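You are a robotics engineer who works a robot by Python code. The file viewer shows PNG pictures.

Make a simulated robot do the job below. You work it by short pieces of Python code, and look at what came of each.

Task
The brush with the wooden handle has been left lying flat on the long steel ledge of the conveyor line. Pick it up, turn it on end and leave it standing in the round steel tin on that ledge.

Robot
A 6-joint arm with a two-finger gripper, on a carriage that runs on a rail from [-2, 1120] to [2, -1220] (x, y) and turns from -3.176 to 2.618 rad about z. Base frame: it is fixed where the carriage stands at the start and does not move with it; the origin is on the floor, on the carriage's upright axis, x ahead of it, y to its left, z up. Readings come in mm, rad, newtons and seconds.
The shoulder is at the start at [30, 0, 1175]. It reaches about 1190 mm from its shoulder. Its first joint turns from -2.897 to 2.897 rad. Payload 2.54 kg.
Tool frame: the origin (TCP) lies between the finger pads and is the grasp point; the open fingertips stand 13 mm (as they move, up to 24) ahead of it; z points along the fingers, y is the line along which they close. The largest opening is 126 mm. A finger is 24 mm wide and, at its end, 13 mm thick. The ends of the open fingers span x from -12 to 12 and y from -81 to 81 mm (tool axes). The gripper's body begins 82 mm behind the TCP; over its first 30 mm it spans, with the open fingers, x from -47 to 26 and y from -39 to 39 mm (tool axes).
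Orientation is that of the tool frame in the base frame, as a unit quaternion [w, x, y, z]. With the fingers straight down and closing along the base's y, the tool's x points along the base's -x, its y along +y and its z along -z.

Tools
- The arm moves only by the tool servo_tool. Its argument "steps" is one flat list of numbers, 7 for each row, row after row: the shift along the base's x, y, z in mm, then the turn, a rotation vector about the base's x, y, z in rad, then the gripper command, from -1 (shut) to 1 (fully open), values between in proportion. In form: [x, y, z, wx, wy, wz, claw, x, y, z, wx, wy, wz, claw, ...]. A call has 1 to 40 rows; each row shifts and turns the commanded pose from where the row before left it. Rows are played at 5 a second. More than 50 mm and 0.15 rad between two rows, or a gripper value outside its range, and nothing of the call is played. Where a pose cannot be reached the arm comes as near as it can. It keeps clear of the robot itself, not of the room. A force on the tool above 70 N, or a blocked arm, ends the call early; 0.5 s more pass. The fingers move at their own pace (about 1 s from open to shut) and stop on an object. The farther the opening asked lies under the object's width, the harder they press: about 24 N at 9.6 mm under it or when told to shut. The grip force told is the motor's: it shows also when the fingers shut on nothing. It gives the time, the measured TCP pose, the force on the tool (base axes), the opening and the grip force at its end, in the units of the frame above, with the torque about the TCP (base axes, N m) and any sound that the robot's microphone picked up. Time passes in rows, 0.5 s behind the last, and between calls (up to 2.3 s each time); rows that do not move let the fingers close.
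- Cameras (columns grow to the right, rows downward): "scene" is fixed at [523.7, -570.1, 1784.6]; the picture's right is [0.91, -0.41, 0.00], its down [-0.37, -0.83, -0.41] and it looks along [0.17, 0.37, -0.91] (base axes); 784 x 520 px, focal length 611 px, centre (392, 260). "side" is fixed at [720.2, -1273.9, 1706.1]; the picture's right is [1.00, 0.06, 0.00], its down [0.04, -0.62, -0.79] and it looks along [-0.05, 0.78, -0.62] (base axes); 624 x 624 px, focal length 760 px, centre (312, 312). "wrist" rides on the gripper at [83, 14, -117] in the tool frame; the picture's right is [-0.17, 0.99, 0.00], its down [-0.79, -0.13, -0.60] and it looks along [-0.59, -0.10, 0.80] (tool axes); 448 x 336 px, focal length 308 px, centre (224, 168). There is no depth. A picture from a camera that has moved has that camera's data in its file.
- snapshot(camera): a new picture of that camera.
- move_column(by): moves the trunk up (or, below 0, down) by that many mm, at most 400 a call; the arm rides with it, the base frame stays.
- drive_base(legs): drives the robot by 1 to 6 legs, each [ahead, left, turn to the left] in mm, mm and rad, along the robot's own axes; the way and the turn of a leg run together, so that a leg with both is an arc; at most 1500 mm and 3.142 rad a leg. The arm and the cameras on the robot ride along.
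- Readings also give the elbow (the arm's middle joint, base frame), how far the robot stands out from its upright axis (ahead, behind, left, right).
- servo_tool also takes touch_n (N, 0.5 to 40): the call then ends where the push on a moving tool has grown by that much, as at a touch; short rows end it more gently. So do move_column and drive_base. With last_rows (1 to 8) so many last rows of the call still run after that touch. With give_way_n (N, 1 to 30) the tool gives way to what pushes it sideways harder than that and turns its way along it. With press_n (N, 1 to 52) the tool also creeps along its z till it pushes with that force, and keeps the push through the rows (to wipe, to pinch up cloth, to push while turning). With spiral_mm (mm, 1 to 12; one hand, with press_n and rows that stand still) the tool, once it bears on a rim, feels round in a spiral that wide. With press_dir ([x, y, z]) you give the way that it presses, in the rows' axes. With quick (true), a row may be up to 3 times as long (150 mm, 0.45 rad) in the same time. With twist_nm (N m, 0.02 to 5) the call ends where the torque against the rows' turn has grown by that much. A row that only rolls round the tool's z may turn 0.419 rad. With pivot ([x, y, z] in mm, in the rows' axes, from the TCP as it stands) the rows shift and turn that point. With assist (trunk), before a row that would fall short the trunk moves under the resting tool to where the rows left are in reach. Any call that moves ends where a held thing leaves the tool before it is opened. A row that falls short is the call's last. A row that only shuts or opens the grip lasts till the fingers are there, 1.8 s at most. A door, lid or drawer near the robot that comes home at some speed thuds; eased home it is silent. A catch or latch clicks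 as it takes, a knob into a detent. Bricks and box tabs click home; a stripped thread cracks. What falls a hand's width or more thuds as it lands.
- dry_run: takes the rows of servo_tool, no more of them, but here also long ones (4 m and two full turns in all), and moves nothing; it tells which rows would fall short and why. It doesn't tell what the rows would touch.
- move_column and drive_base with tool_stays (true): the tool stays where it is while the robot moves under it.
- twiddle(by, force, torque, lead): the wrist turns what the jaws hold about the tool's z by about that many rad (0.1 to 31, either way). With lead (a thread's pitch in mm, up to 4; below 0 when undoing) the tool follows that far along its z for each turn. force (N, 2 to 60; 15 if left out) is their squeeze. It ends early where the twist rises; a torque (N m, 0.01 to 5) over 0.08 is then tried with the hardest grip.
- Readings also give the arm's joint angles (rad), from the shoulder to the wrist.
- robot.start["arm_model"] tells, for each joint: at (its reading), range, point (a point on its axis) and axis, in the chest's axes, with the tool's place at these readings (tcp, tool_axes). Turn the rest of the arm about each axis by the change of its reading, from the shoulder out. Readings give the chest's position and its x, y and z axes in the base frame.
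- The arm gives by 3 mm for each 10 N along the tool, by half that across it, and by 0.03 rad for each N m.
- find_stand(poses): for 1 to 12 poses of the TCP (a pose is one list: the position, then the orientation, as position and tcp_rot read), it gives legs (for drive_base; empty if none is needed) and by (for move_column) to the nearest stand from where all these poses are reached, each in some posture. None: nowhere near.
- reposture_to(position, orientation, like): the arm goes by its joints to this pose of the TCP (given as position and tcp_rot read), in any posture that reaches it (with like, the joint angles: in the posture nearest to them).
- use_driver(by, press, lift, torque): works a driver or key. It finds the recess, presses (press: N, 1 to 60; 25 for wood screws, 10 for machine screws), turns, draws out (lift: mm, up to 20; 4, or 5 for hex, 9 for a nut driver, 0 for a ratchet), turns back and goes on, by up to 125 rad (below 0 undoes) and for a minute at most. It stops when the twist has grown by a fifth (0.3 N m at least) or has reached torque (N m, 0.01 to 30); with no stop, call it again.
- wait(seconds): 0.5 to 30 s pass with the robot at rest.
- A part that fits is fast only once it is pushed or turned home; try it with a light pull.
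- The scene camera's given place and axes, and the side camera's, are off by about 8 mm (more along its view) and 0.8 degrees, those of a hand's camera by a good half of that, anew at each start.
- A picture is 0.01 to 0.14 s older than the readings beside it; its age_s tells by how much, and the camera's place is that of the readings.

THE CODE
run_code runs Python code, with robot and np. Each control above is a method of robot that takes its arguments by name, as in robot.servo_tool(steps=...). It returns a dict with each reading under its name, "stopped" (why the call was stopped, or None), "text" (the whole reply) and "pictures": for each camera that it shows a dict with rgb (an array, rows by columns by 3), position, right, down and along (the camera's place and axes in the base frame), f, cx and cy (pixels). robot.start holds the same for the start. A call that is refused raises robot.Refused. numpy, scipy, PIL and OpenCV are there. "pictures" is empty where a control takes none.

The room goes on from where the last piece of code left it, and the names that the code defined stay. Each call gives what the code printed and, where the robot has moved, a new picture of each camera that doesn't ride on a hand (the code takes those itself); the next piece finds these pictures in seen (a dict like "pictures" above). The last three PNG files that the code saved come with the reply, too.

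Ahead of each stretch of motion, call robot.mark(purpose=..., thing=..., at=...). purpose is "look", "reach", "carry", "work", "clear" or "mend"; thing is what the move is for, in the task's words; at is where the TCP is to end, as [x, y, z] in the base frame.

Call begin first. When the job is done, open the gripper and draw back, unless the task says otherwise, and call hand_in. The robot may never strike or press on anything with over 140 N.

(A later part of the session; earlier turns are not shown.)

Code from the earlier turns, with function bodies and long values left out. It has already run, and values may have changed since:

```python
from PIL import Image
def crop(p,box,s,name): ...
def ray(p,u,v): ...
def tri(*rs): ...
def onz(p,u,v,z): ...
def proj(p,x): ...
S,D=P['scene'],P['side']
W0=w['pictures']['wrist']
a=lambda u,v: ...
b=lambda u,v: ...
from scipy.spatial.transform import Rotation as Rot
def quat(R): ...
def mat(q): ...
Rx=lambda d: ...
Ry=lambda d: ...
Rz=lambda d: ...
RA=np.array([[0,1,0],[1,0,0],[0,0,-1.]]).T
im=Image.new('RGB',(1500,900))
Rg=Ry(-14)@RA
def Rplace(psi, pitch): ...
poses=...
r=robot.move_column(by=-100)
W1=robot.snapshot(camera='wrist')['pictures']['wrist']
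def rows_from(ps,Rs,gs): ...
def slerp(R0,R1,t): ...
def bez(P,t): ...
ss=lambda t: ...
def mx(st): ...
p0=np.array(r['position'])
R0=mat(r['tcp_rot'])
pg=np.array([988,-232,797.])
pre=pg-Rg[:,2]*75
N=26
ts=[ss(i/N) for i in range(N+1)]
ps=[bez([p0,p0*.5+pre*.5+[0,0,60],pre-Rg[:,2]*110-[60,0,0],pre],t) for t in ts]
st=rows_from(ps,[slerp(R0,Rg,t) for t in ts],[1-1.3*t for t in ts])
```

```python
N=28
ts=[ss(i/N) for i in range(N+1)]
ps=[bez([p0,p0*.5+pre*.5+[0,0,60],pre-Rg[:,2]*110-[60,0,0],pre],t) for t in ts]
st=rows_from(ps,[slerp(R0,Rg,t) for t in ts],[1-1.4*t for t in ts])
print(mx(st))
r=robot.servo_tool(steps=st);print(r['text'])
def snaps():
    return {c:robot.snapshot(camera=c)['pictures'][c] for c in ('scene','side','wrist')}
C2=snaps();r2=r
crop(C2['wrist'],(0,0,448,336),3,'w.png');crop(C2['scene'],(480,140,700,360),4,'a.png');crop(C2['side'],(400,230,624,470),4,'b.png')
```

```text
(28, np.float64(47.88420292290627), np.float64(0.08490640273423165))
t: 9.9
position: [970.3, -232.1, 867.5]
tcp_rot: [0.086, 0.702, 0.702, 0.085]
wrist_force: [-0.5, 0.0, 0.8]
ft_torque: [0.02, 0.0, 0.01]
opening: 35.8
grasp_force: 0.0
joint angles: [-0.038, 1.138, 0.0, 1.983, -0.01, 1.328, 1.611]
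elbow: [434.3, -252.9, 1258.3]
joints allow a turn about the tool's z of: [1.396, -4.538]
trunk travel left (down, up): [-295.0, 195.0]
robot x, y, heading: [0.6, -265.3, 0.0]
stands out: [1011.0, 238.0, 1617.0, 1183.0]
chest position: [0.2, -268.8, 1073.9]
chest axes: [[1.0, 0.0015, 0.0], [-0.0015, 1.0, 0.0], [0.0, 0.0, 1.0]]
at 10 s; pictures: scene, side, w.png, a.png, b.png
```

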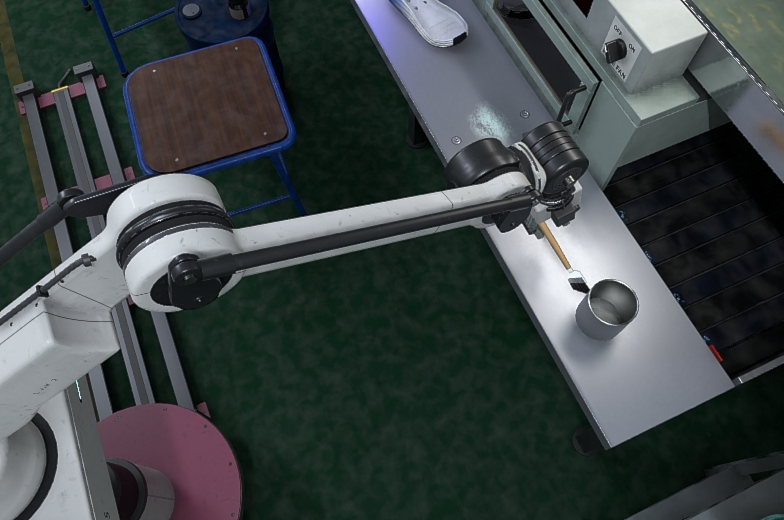

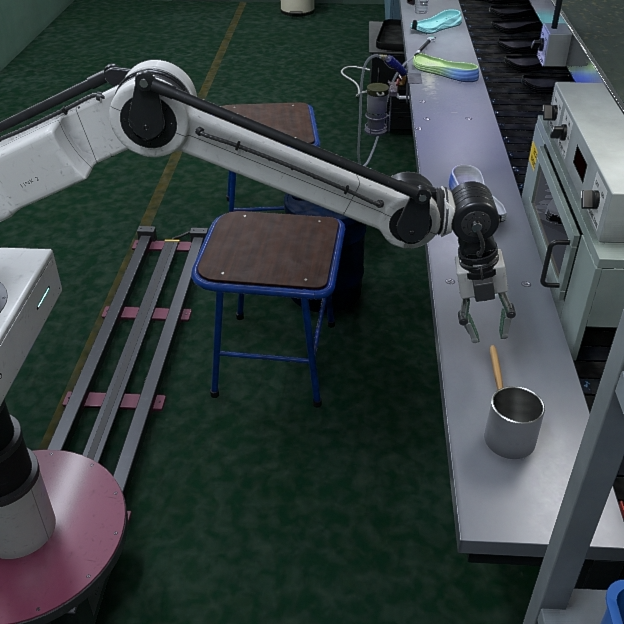

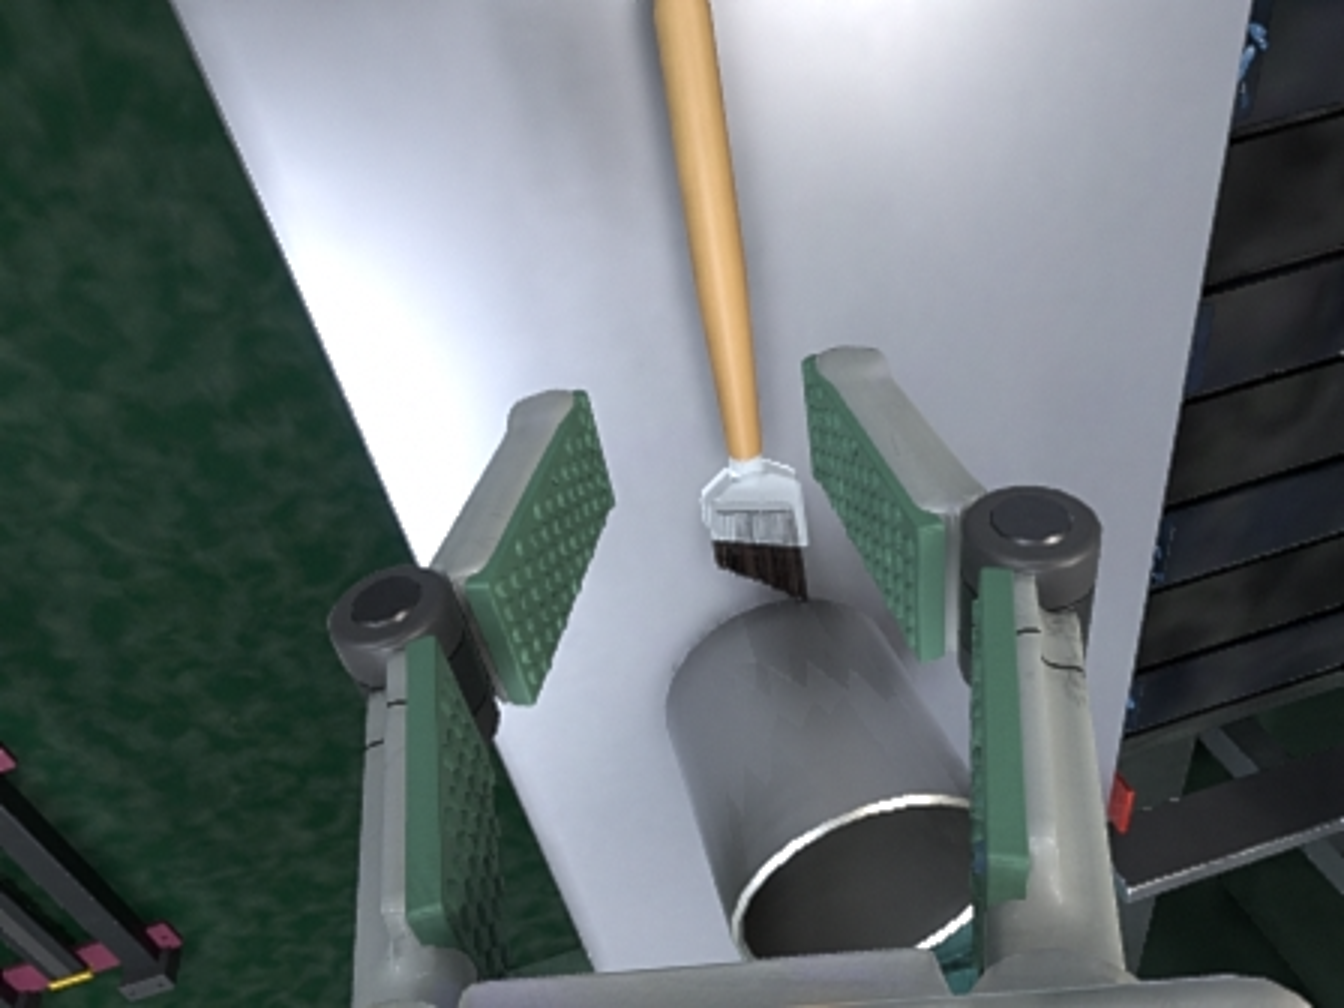

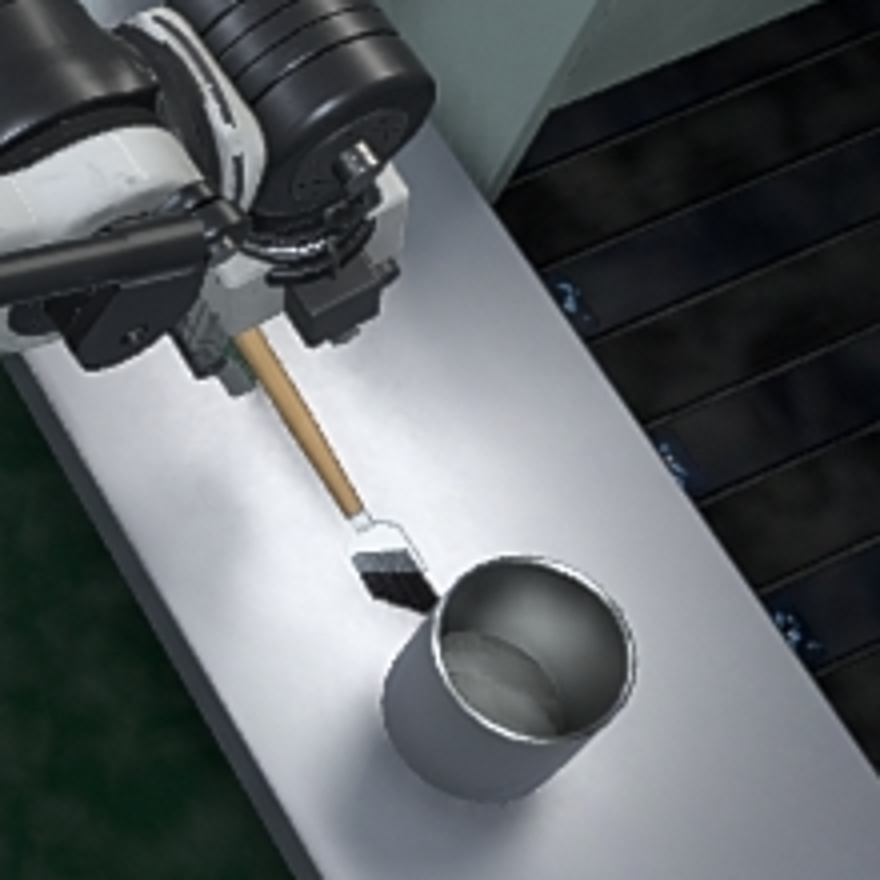

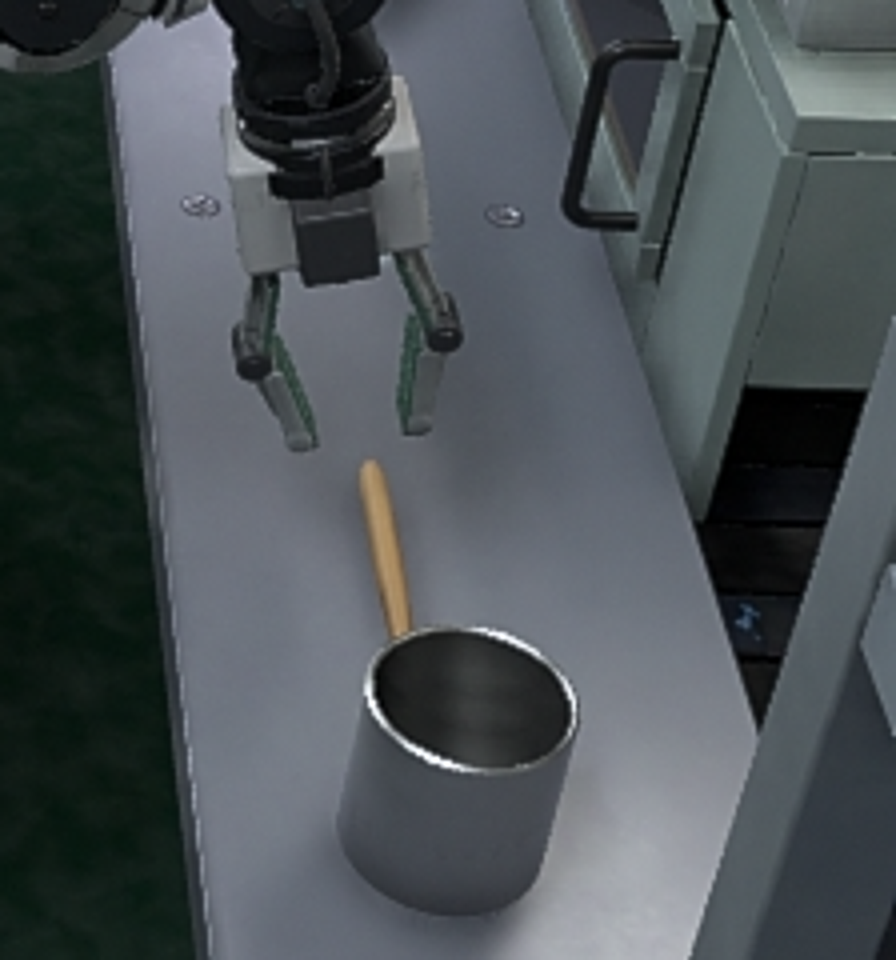

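```python
from scipy.optimize import least_squares
W2=C2['wrist'];T2=(np.array(r2['position']),mat(r2['tcp_rot']));T0=(np.array(robot.start['position']),mat(robot.start['tcp_rot']))
def adj(p,d,Rt=np.eye(3)):
    R=Rot.from_rotvec(Rt@d[3:]).as_matrix();q=dict(p)
    q['position']=p['position']+Rt@d[:3]
    for k in('right','down','along'):q[k]=R@p[k]
    return q
w3=lambda u,v:(u/3,v/3); w0=lambda u,v:(180+u/6,260+v/6)
names=dict(zl=770,tx=993,ty=-405,tz=850,tr=40,hx=992,hy=-180,hz=778,jx=990,jy=-304,jz=777,b1x=978,b1y=-343,b1z=776,b2x=1000,b2y=-362,b2z=775,s1x=931,s1y=25,s2x=1088,s2y=28,cx=896,cy=-599,ea=0,ew=240,fy=16,fz=23,oy=65,oz=13,fx=11.5)
keys=list(names)
def circ_res(cam,pts,c,rad,z):
    out=[]
    for q in pts:
        x=onz(cam,*q,z);v=x[:2]-c;x2=np.r_[c+v/np.linalg.norm(v)*rad,z]
        t=np.r_[-v[1],v[0],0]/np.linalg.norm(v);e=proj(cam,x2+t)-proj(cam,x2);e/=np.linalg.norm(e);d=np.array(q)-proj(cam,x2)
        out.append(e[0]*d[1]-e[1]*d[0])
    return out
def line_res(cam,pts,A,B):
    a_,b_=proj(cam,A),proj(cam,B);e=(b_-a_)/np.linalg.norm(b_-a_)
    return [e[0]*(q[1]-a_[1])-e[1]*(q[0]-a_[0]) for q in pts]
def res(x,show=False):
    v=dict(zip(keys,x[18:]));g=type('g',(),v)
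    s,d,u0,u2=adj(S,x[:6]),adj(D,x[6:12]),adj(W0,x[12:18],T0[1]),adj(W2,x[12:18],T2[1])
    R={}
    R['prior']=np.r_[x[:3]/6,x[3:6]/.009,x[6:9]/6,x[9:12]/.009,x[12:15]/3,x[15:18]/.005]*.6
    H=np.array([g.hx,g.hy,g.hz]);J=np.array([g.jx,g.jy,g.jz])
    pt=lambda c,X,q:proj(c,X)-np.array(q)
    R['H']=np.r_[pt(s,H,a(156,108)),pt(d,H,b(297,108)),pt(u0,H,w0(768,237))]
    R['J']=np.r_[pt(s,J,a(352,440)),pt(u0,J,w0(490,255)),pt(u2,J,w3(745,455))]
    R['hl']=line_res(u2,[w3(682,5),w3(712,220)],H,J)+line_res(d,[b(350,400)],H,J)
    B1=[g.b1x,g.b1y,g.b1z];B2=[g.b2x,g.b2y,g.b2z]
    R['B']=np.r_[pt(s,B1,a(381,568)),pt(u2,B1,w3(717,567)),pt(u2,B2,w3(808,601)),pt(u0,B2,w0(354,278))*.5,(g.b1z-g.b2z)/2]
    s1=[g.s1x,g.s1y,g.zl+1];s2=[g.s2x,g.s2y,g.zl+1];c=np.array([g.cx,g.cy,g.zl])
    R['scr']=np.r_[pt(s,s1,(392+193/3,420/3)),pt(d,s1,(400+200/4,230+205/4)),pt(s,s2,(392+398/3,342/3)),pt(d,s2,(400+505/4,230+215/4))]
    R['cor']=np.r_[pt(s,c,(560+205/4,380+271/4)),pt(d,c,(400+182/3,250+870/3)),pt(u0,c,(585/4,130+640/4))]
    e=np.array([np.sin(g.ea),np.cos(g.ea),0]);n=np.array([e[1],-e[0],0])
    R['edge']=line_res(u2,[w3(177,0),w3(410,545)],c+e*150,c+e*400)+line_res(u0,[w0(955,70)],c,c+e*400)+line_res(s,[a(0,450),a(292,958)],c,c+e*400)+line_res(d,[(400+92/3,250+100/3)],c,c+e*400)
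    c2=c+n*g.ew
    R['edge2']=line_res(u2,[w3(1251,0),w3(1117,760)],c2+e*150,c2+e*400)+line_res(s,[a(572,0),a(958,570)],c2,c2+e*400)+line_res(d,[b(793,0),b(970,580)],c2,c2+e*400)
    tc=np.array([g.tx,g.ty])
    R['rim']=circ_res(s,[a(*q) for q in[(474,620),(768,660),(600,508),(640,780),(520,725),(720,560)]],tc,g.tr,g.tz)+circ_res(d,[b(*q) for q in[(296,505),(655,545),(450,400),(500,650),(370,610),(570,430)]],tc,g.tr,g.tz)+circ_res(u2,[w3(*q) for q in[(737,920),(775,862),(850,816),(930,799),(945,930)]],tc,g.tr,g.tz)
    R['base']=.4*np.array(circ_res(s,[a(*q) for q in[(400,765),(470,850),(560,874)]],tc,g.tr,g.zl+1)+circ_res(d,[b(*q) for q in[(290,840),(450,903),(560,875)]],tc,g.tr,g.zl+1)+circ_res(u2,[w3(*q) for q in[(690,645),(790,600),(850,607)]],tc,g.tr,g.zl+1))
    F=lambda T,*l:T[0]+T[1]@np.array(l)
    R['f']=.7*np.r_[pt(u2,F(T2,g.fx,-g.fy,g.fz),w3(585,391)),pt(u2,F(T2,-g.fx,-g.fy,g.fz),w3(616,500)),pt(u2,F(T2,g.fx,g.fy,g.fz),w3(803,360)),pt(u2,F(T2,-g.fx,g.fy,g.fz),w3(812,474)),
       pt(d,F(T2,-g.fx,-g.fy,g.fz),(400+318/4,230+446/4)),pt(d,F(T2,-g.fx,g.fy,g.fz),(400+402/4,230+435/4)),pt(s,F(T2,-g.fx,-g.fy,g.fz),(480+256/4,140+387/4))]
    R['fo']=.4*np.r_[pt(u0,F(T0,g.fx,-g.oy,g.oz),(20+435/6,140+92/6)),pt(u0,F(T0,-g.fx,-g.oy,g.oz),(20+545/6,140+297/6)),pt(u0,F(T0,g.fx,g.oy,g.oz),(340+268/6,95+102/6)),pt(u0,F(T0,-g.fx,g.oy,g.oz),(340+228/6,95+355/6)),(g.oz-13)*2,(g.fx-11.5)*2]
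    if show:
        for k in R:print(k,np.round(R[k],1))
        print({k:round(float(z),2) for k,z in v.items()})
    return np.concatenate([np.ravel(z) for z in R.values()])
sol=least_squares(res,np.r_[np.zeros(18),list(names.values())],x_scale='jac',loss='soft_l1');res(sol.x,True)
cov=np.linalg.inv(sol.jac.T@sol.jac);print(dict(zip(keys,(np.sqrt(np.diag(cov))[18:]*.6).round(1).tolist())));print(sol.x[:18])
```

```text
prior [-0.1 -0.3  1.2  0.4 -0.   0.1 -0.1  0.2  0.1 -0.1 -0.4 -0.1  1.  -1.
 -0.1  0.2  0.1  0.3]
H [-0.4 -0.3 -0.3  0.2 -0.5  0.2]
J [ 0.3 -0.1 -0.   0.1 -0.1 -0. ]
hl [ 0.1  0.1 -0.3]
B [-0.   0.1  0.  -0.  -0.   0.   0.1  0.1  0.1]
scr [-0.   0.   0.  -0.   0.1 -0.2 -0.2  0.2]
cor [ 0.2 -0.1  0.1  0.2  0.4  0.3]
edge [ 0.7 -0.6 -0.1  0.2  0.4 -1.3]
edge2 [-0.3  0.7  0.3  0.1  0.1 -0.8]
rim [ 0.4 -0.2  0.1 -0.1 -0.2 -0.3 -0.1  0.  -0.3  0.1  0.3  0.4  0.1 -0.1
 -0.   0.1  0.1]
base [-0.1 -0.1  0.1 -0.3 -0.1  0.4  0.2 -0.4  0. ]
f [-0.3  0.1 -0.9  0.2 -0.9 -0.3 -0.3 -0.1 -0.3  0.  -0.2 -0.1  0.1 -0.3]
fo [ 2.8 -0.3  2.3 -0.1  1.4  0.3  1.4 -0.   0.1  0.1]
{'zl': 761.42, 'tx': 1000.16, 'ty': -397.66, 'tz': 847.26, 'tr': 39.96, 'hx': 1000.38, 'hy': -168.42, 'hz': 772.77, 'jx': 1000.13, 'jy': -293.56, 'jz': 769.65, 'b1x': 986.77, 'b1y': -332.92, 'b1z': 767.32, 'b2x': 1014.56, 'b2y': -358.37, 'b2z': 767.2, 's1x': 940.99, 's1y': 49.18, 's2x': 1100.76, 's2y': 49.96, 'cx': 902.31, 'cy': -596.08, 'ea': 0.0, 'ew': 246.37, 'fy': 18.22, 'fz': 18.92, 'oy': 70.4, 'oz': 13.1, 'fx': 11.65}
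{'zl': 1.5, 'tx': 0.6, 'ty': 0.9, 'tz': 1.2, 'tr': 0.3, 'hx': 0.7, 'hy': 1.5, 'hz': 2.1, 'jx': 0.6, 'jy': 0.9, 'jz': 1.8, 'b1x': 0.7, 'b1y': 1.1, 'b1z': 1.8, 'b2x': 0.9, 'b2y': 1.8, 'b2z': 2.0, 's1x': 1.5, 's1y': 2.3, 's2x': 1.7, 's2y': 2.3, 'cx': 1.2, 'cy': 1.5, 'ea': 0.0, 'ew': 1.3, 'fy': 0.3, 'fz': 1.1, 'oy': 1.2, 'oz': 0.7, 'fx': 0.2}
[-0.776 -2.916 12.425  0.006 -0.     0.002 -1.452  1.984  1.161 -0.001
 -0.006 -0.002  4.766 -5.12  -0.452  0.002  0.     0.002]
at 10 s; pictures: none, as the robot has not moved
```

```python
x0=sol.x.copy()
def res_b(x):
    r_=res(x);r_[-10:-2]*=0.05;return r_
def res_c(x):
    r_=res(x);r_[-10:-2]*=0.05;r_[-24:-10]*=0.05;return r_
for f in (res_b,res_c):
    s_=least_squares(f,x0,x_scale='jac',loss='soft_l1');print({k:round(float(z),1) for k,z in zip(keys,s_.x[18:])},s_.x[12:18])
p0=np.array(r['position']);R0=mat(r['tcp_rot'])
for lean in (11,12,13,14,15,16):
    R=Ry(-lean)@RA
    tip=np.array([1000,-225,769.])+R[:,2]*5
    p=tip-R[:,2]*20
    print(lean,p,robot.dry_run(steps=rows_from([p0,p],[R0,R],[0,-.4]))['text'])
crop(W2,(100,100,380,336),4,'w.png');crop(C2['side'],(450,285,530,350),12,'a.png')
```

```text
{'zl': 759.7, 'tx': 1000.3, 'ty': -397.8, 'tz': 845.5, 'tr': 40.0, 'hx': 1000.3, 'hy': -168.5, 'hz': 771.0, 'jx': 1000.2, 'jy': -293.6, 'jz': 767.7, 'b1x': 986.8, 'b1y': -333.0, 'b1z': 765.4, 'b2x': 1014.6, 'b2y': -358.5, 'b2z': 765.3, 's1x': 940.9, 's1y': 49.2, 's2x': 1100.7, 's2y': 49.9, 'cx': 902.3, 'cy': -596.5, 'ea': -0.0, 'ew': 246.6, 'fy': 18.3, 'fz': 20.6, 'oy': 70.4, 'oz': 13.0, 'fx': 11.6} [ 4.964 -5.474  0.923  0.003  0.001  0.002]
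{'zl': 759.8, 'tx': 999.4, 'ty': -400.6, 'tz': 845.2, 'tr': 39.8, 'hx': 1000.1, 'hy': -172.1, 'hz': 770.8, 'jx': 999.5, 'jy': -296.8, 'jz': 767.7, 'b1x': 986.1, 'b1y': -336.1, 'b1z': 765.3, 'b2x': 1013.7, 'b2y': -361.4, 'b2z': 765.2, 's1x': 941.2, 's1y': 44.7, 's2x': 1100.4, 's2y': 44.8, 'cx': 901.1, 'cy': -598.4, 'ea': 0.0, 'ew': 245.7, 'fy': 17.6, 'fz': 15.7, 'oy': 69.1, 'oz': 13.0, 'fx': 11.5} [ 0.814 -5.401  1.168  0.004  0.003  0.005]
11 [ 997.138 -225.     783.724] every row is in reach
12 [ 996.881 -225.     783.672] every row is in reach
13 [ 996.626 -225.     783.616] every row is in reach
14 [ 996.371 -225.     783.554] every row is in reach
15 [ 996.118 -225.     783.489] every row is in reach
16 [ 995.865 -225.     783.419] every row is in reach
at 10 s; pictures: scene, side, w.png, a.png
```

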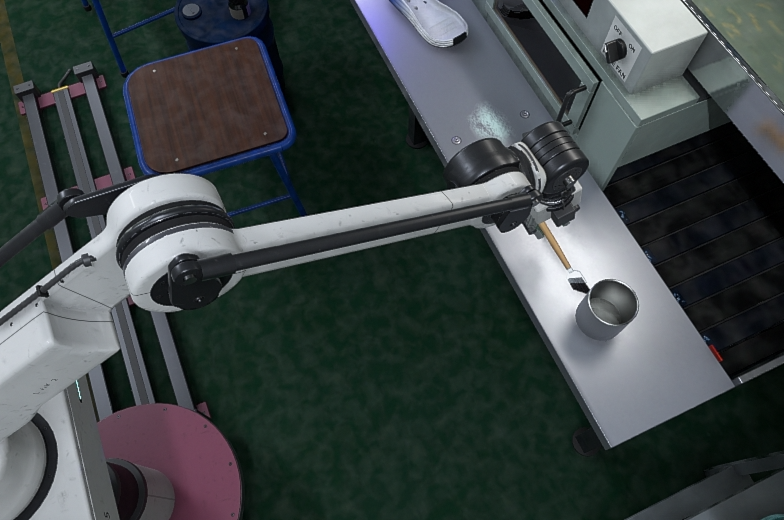

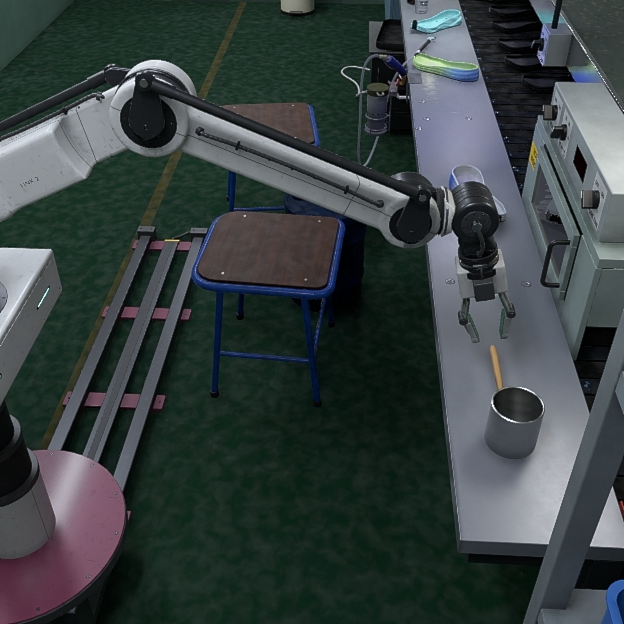

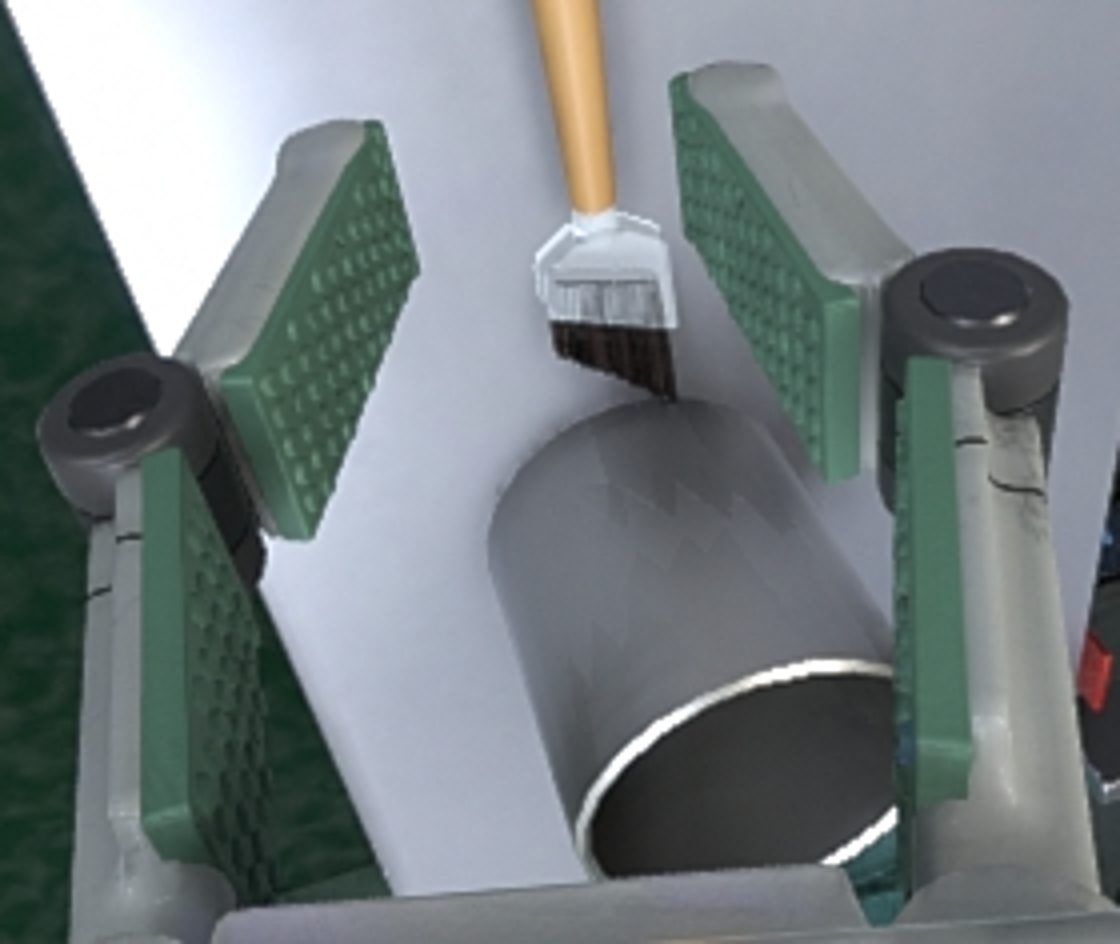

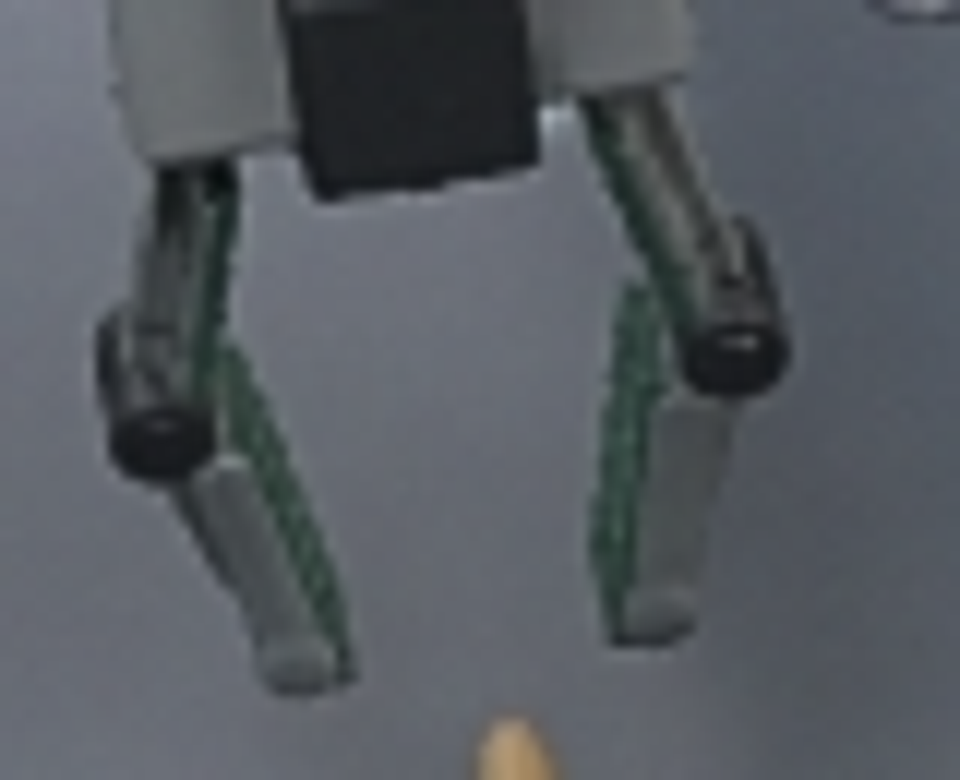

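```python
for lean in (0,3,5,6,7,8,9,10):
    R=Ry(-lean)@RA
    p=np.array([1000,-222,769.])-R[:,2]*15
    print(lean,p,robot.dry_run(steps=rows_from([p0,p],[R0,R],[0,-.4]))['text'])
# handle width along its length
u2=adj(W2,x0[12:18],T2[1]);im=W2['rgb'].astype(float)
for v in range(2,150,12):
    row=(im[v,:,0]-im[v,:,2])[200:270];idx=np.where(row>15)[0]+200
    A_,B_=onz(u2,idx[0],v+.5,771),onz(u2,idx[-1]+1,v+.5,771);print(((A_+B_)/2).round(1),round(B_[0]-A_[0],1))
```

```text
0 [1000. -222.  784.] would fall short: row 1 (row 1: joint 2 at its end (1 is at the shoulder); short by 21.0 mm and 0.052 rad; no clear posture reaches the last pose from here; it does with the tool turned by [0.367, -0.367, 0.0] rad about the base axes; with assist the robot looks for a place from which the rows are in reach)
3 [ 999.215 -222.     783.979] would fall short: row 1 (row 1: joint 2 at its end (1 is at the shoulder); short by 11.0 mm and 0.017 rad; the last pose is in reach with the trunk moved by -100.0 mm; with assist the robot looks for a place from which the rows are in reach)
5 [ 998.693 -222.     783.943] would fall short: row 1 (row 1: joint 2 at its end (1 is at the shoulder); short by 3.0 mm and 0.0 rad; the last pose is in reach with the trunk moved by -50.0 mm; with assist the robot looks for a place from which the rows are in reach)
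6 [ 998.432 -222.     783.918] every row is in reach
7 [ 998.172 -222.     783.888] every row is in reach
8 [ 997.912 -222.     783.854] every row is in reach
9 [ 997.653 -222.     783.815] every row is in reach
10 [ 997.395 -222.     783.772] every row is in reach
[1000.7 -178.3  771. ] 12.2
[1000.6 -185.3  771. ] 13.1
[1000.7 -192.6  771. ] 13.3
[1000.5 -200.2  771. ] 12.9
[1000.4 -208.1  771. ] 13.9
[1000.6 -216.5  771. ] 14.3
[1000.4 -225.2  771. ] 13.9
[1000.5 -234.4  771. ] 14.2
[1000.3 -243.9  771. ] 13.8
[1000.1 -253.9  771. ] 13.3
[1000.3 -264.6  771. ] 12.1
[1000.1 -275.7  771. ] 11.6
[ 999.9 -287.4  771. ] 11.0
at 10 s; pictures: scene, side
```

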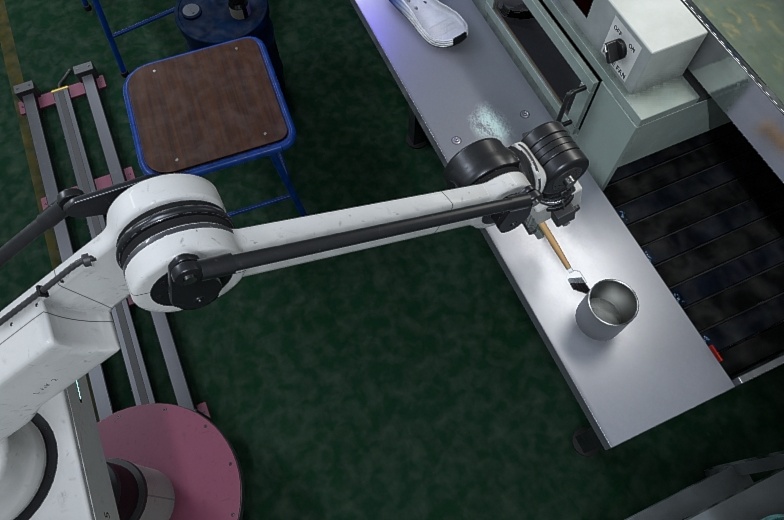

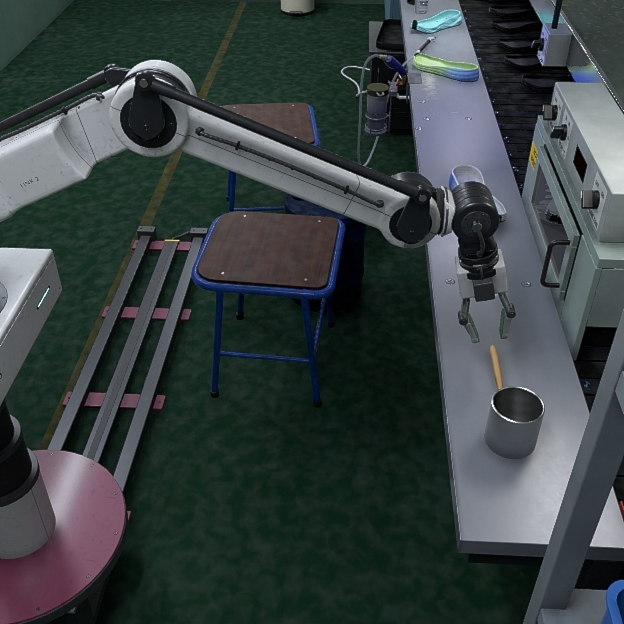

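```python
Rg=Ry(-8)@RA
pg=np.array([997.7,-228,787.])
p1=pg+[0,0,13]
N=8;ts=[ss(i/N) for i in range(N+1)]
ps=[bez([p0,p1+[-4,0,35],p1],t) for t in ts]
st=rows_from(ps,[slerp(R0,Rg,t) for t in ts],[-.4-.13*t for t in ts])
print(mx(st),robot.dry_run(steps=st)['text'])
robot.mark(purpose='reach',thing='brush with the wooden handle',at=pg.tolist())
r=robot.servo_tool(steps=st);print(r['text'])
C3=snaps();r3=r
crop(C3['wrist'],(0,0,448,336),3,'w.png');crop(C3['side'],(455,315,535,395),12,'a.png')
```

```text
(8, np.float64(13.586774605764006), np.float64(0.018869630006231077)) every row is in reach
t: 11.9
position: [997.7, -229.9, 800.9]
tcp_rot: [0.05, 0.706, 0.705, 0.053]
wrist_force: [0.1, 0.8, 0.4]
ft_torque: [-0.01, -0.01, 0.01]
opening: 29.6
grasp_force: 0.1
joint angles: [-0.038, 1.386, 0.0, 1.873, -0.003, 1.424, 1.611]
elbow: [466.3, -249.4, 1157.4]
joints allow a turn about the tool's z of: [1.396, -4.538]
trunk travel left (down, up): [-295.0, 195.0]
robot x, y, heading: [0.6, -265.3, 0.0]
stands out: [1040.0, 238.0, 1617.0, 1183.0]
chest position: [0.1, -268.8, 1073.9]
chest axes: [[1.0, 0.0015, 0.0001], [-0.0015, 1.0, 0.0], [-0.0001, 0.0, 1.0]]
at 12 s; pictures: scene, side, w.png, a.png
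```

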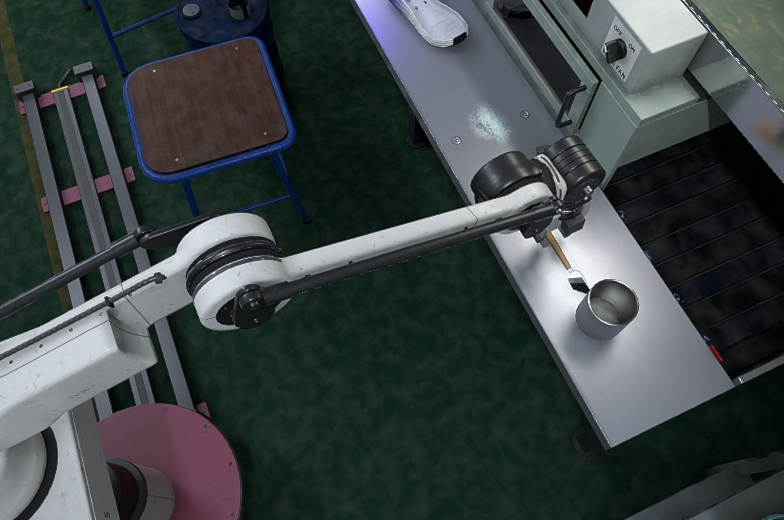

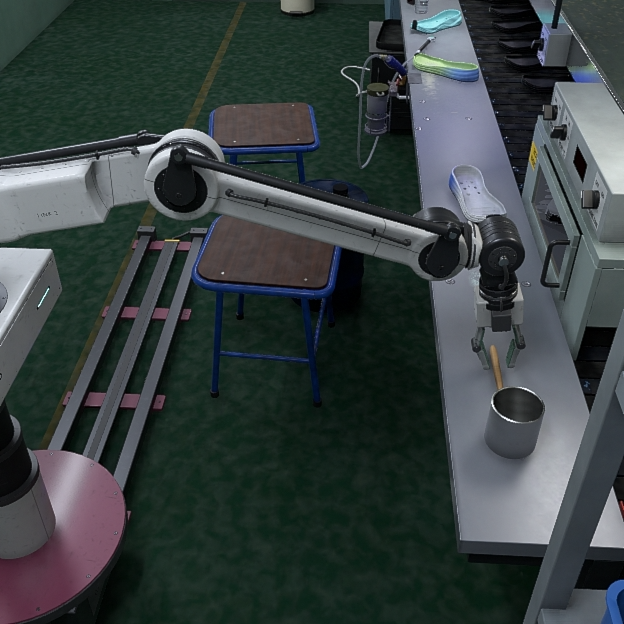

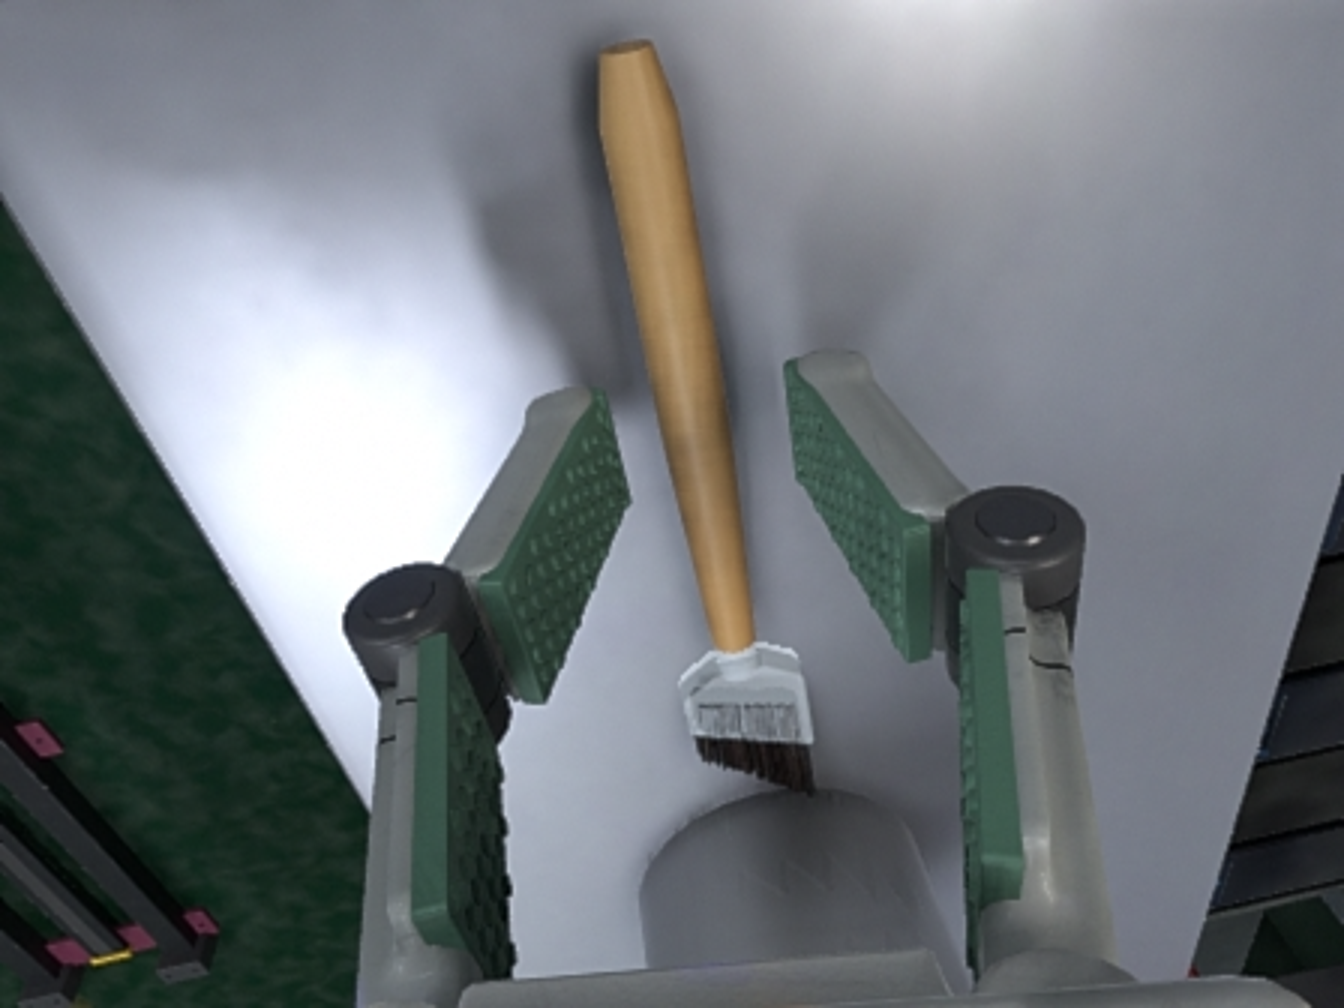

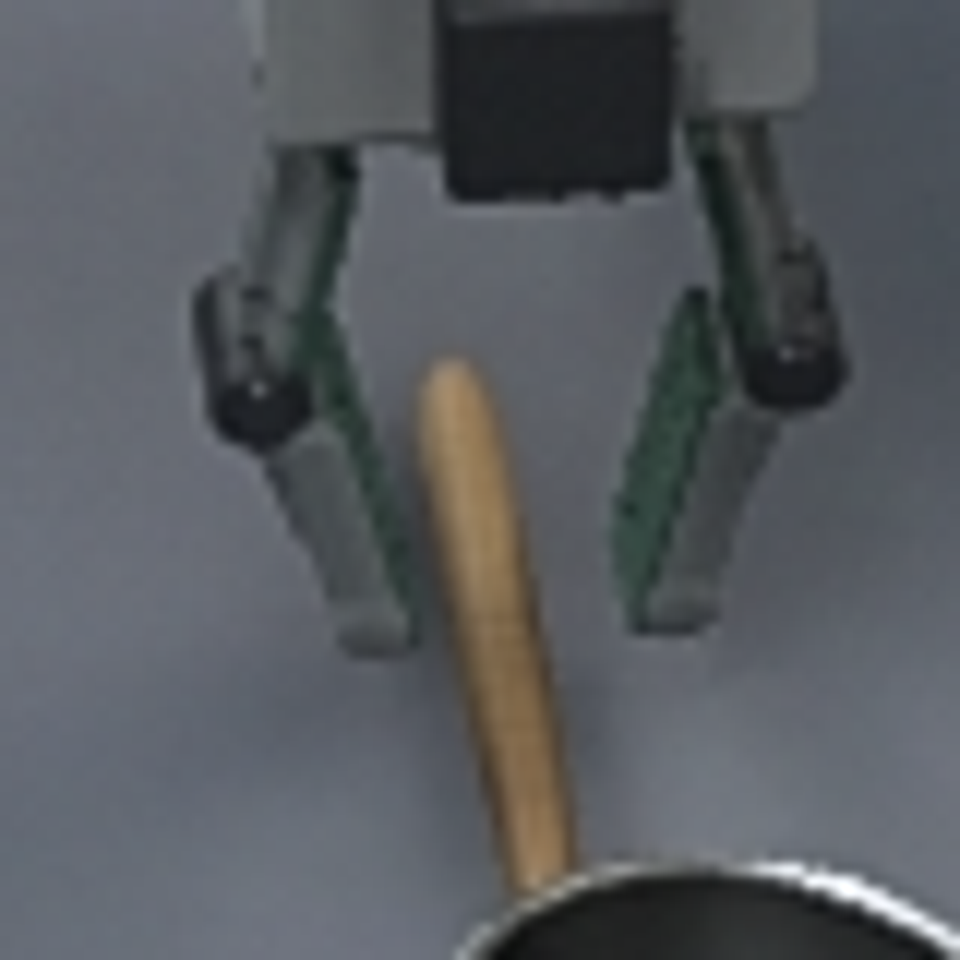

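```python
def wc(C,r): return adj(C['wrist'],x0[12:18],mat(r['tcp_rot']))
s_,d_=adj(S,x0[:6]),adj(D,x0[6:12])
u3=wc(C3,r3)
print('J',tri(ray(u3,*w3(735,645)),ray(u2,*w3(745,455)),ray(s_,*a(352,440))))
print('H',tri(ray(u3,*w3(626,46)),ray(d_,*b(297,108)),ray(s_,*a(156,108))))
print('B2',tri(ray(u3,*w3(815,795)),ray(u2,*w3(808,601))))
r=robot.servo_tool(steps=[0,0,-2,0,0,0,-.53]*10,touch_n=3);print(r['text'])
C4=snaps();r4=r
crop(C4['wrist'],(0,0,448,336),3,'w.png');crop(C4['side'],(455,315,535,395),12,'a.png')
```

```text
J (array([1000.2, -293.4,  768.7]), [0.6, 0.7, 0.2])
H (array([1000.8, -167.7,  771.9]), [1.1, 0.6, 1.4])
B2 (array([1015.4, -362.3,  762.8]), [0.5, 0.5])
t: 14.3
position: [997.8, -228.3, 786.9]
tcp_rot: [0.05, 0.706, 0.705, 0.052]
wrist_force: [0.3, -0.1, 1.1]
ft_torque: [0.03, 0.06, 0.04]
opening: 29.6
grasp_force: 0.1
joint angles: [-0.04, 1.408, 0.0, 1.883, -0.003, 1.426, 1.611]
elbow: [473.6, -252.5, 1149.9]
joints allow a turn about the tool's z of: [1.396, -4.538]
trunk travel left (down, up): [-295.0, 195.0]
robot x, y, heading: [0.6, -265.3, 0.0]
stands out: [1040.0, 237.0, 1617.0, 1183.0]
chest position: [0.1, -268.8, 1073.9]
chest axes: [[1.0, 0.0015, 0.0], [-0.0015, 1.0, 0.0], [0.0, 0.0, 1.0]]
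stopped in row 10: the force on the tool changed by as much as was asked; the commanded pose now lies on the row's line, as far along as the tool got
at 14 s; pictures: scene, side, w.png, a.png
```

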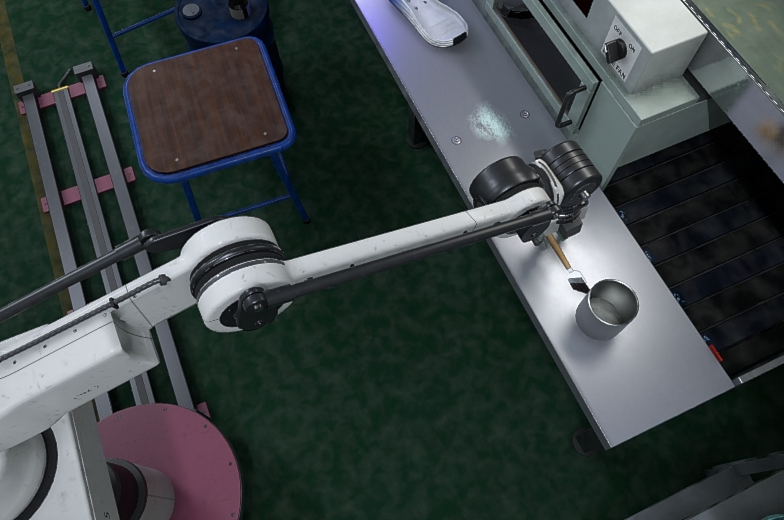

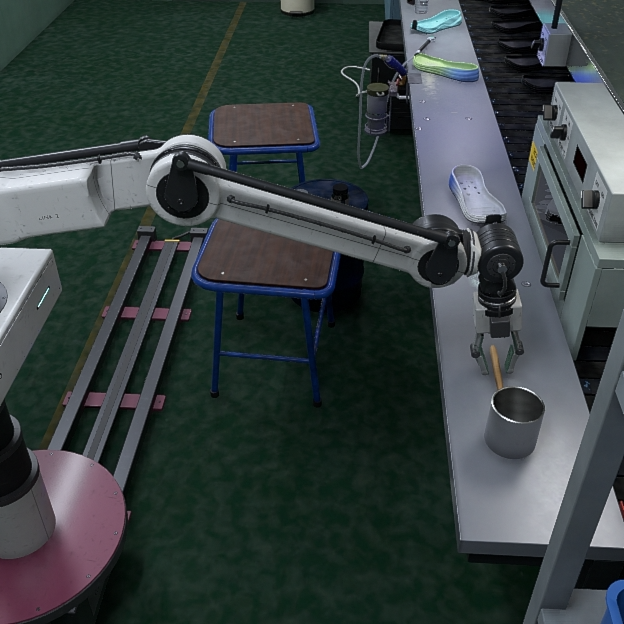

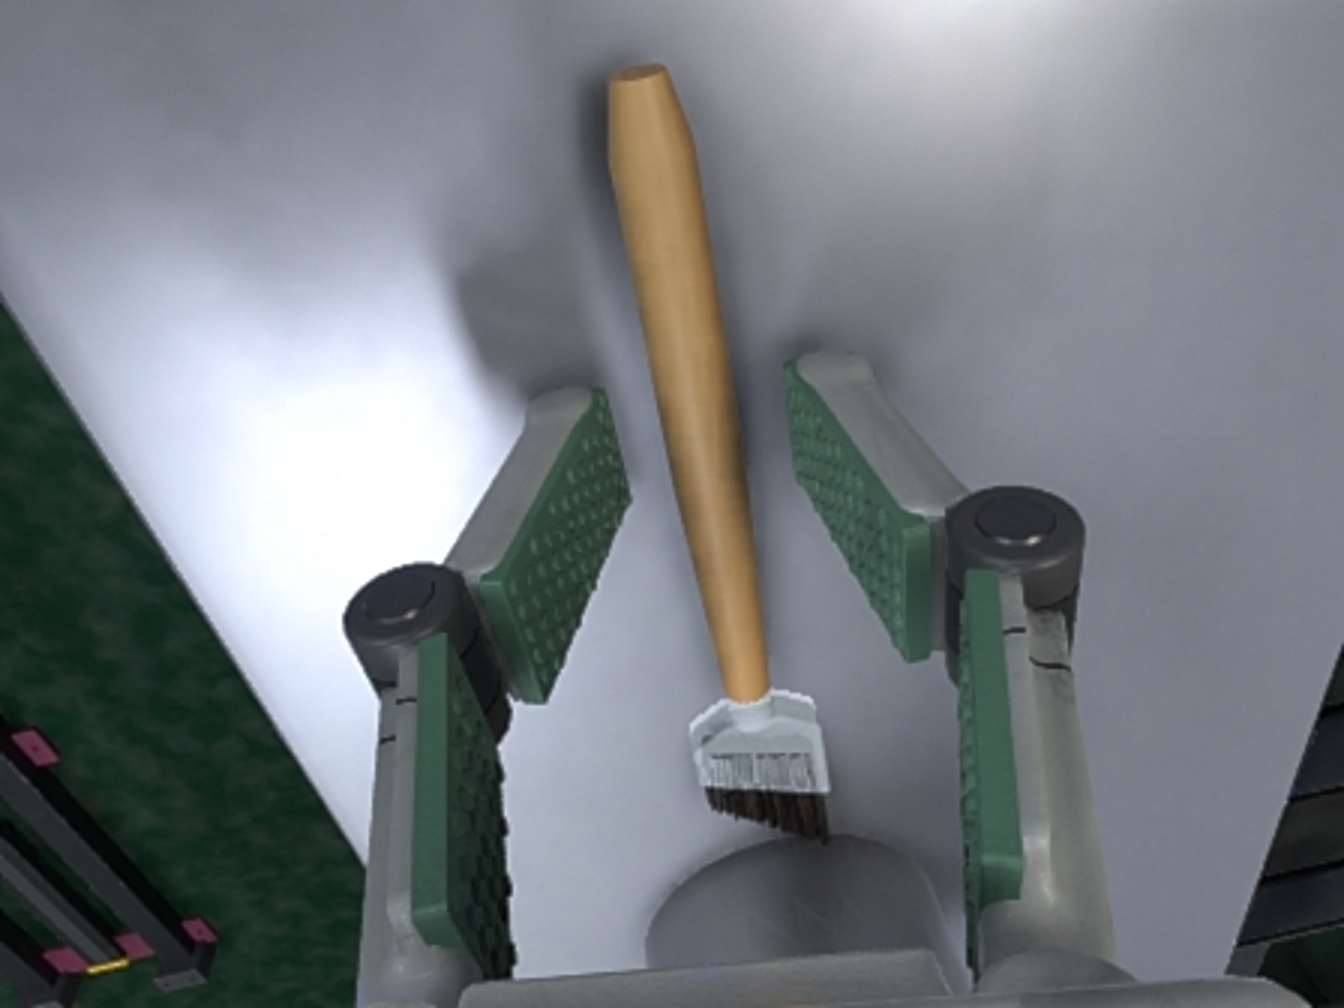

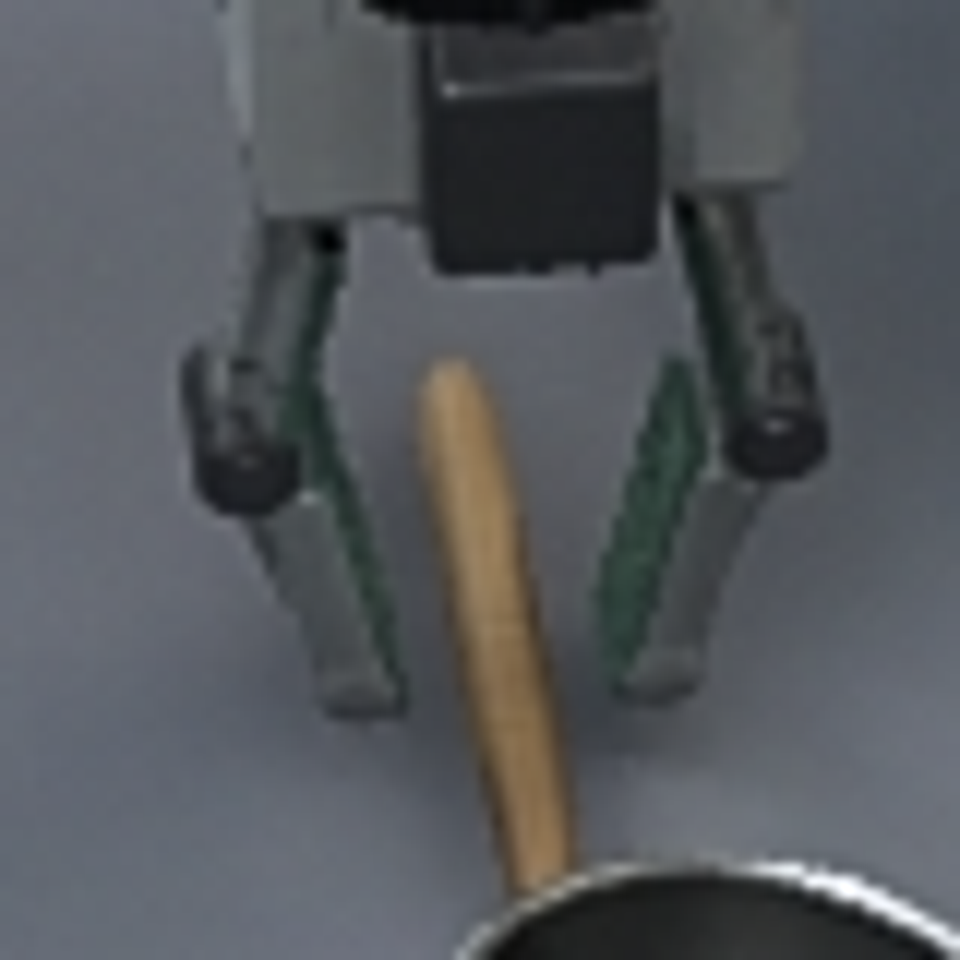

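```python
r=robot.servo_tool(steps=[0,0,0,0,0,0,-1]);print(r['text'])
C5=snaps();r5=r
crop(C5['wrist'],(0,0,448,336),3,'w.png');crop(C5['side'],(455,315,535,395),12,'a.png')
```

```text
t: 15.3
position: [997.8, -228.3, 786.8]
tcp_rot: [0.051, 0.706, 0.705, 0.052]
wrist_force: [0.3, 0.2, 0.2]
mean force: [-0.2, 0.1, 0.01]
ft_torque: [0.0, 0.02, -0.01]
opening: 12.5
grasp_force: 23.8
joint angles: [-0.04, 1.408, 0.0, 1.883, -0.003, 1.424, 1.611]
elbow: [473.6, -252.5, 1149.9]
joints allow a turn about the tool's z of: [1.396, -4.538]
trunk travel left (down, up): [-295.0, 195.0]
robot x, y, heading: [0.6, -265.3, 0.0]
stands out: [1035.0, 238.0, 1617.0, 1183.0]
chest position: [0.2, -268.8, 1073.9]
chest axes: [[1.0, 0.0015, 0.0], [-0.0015, 1.0, 0.0], [0.0, 0.0, 1.0]]
at 15 s; pictures: scene, side, w.png, a.png
```

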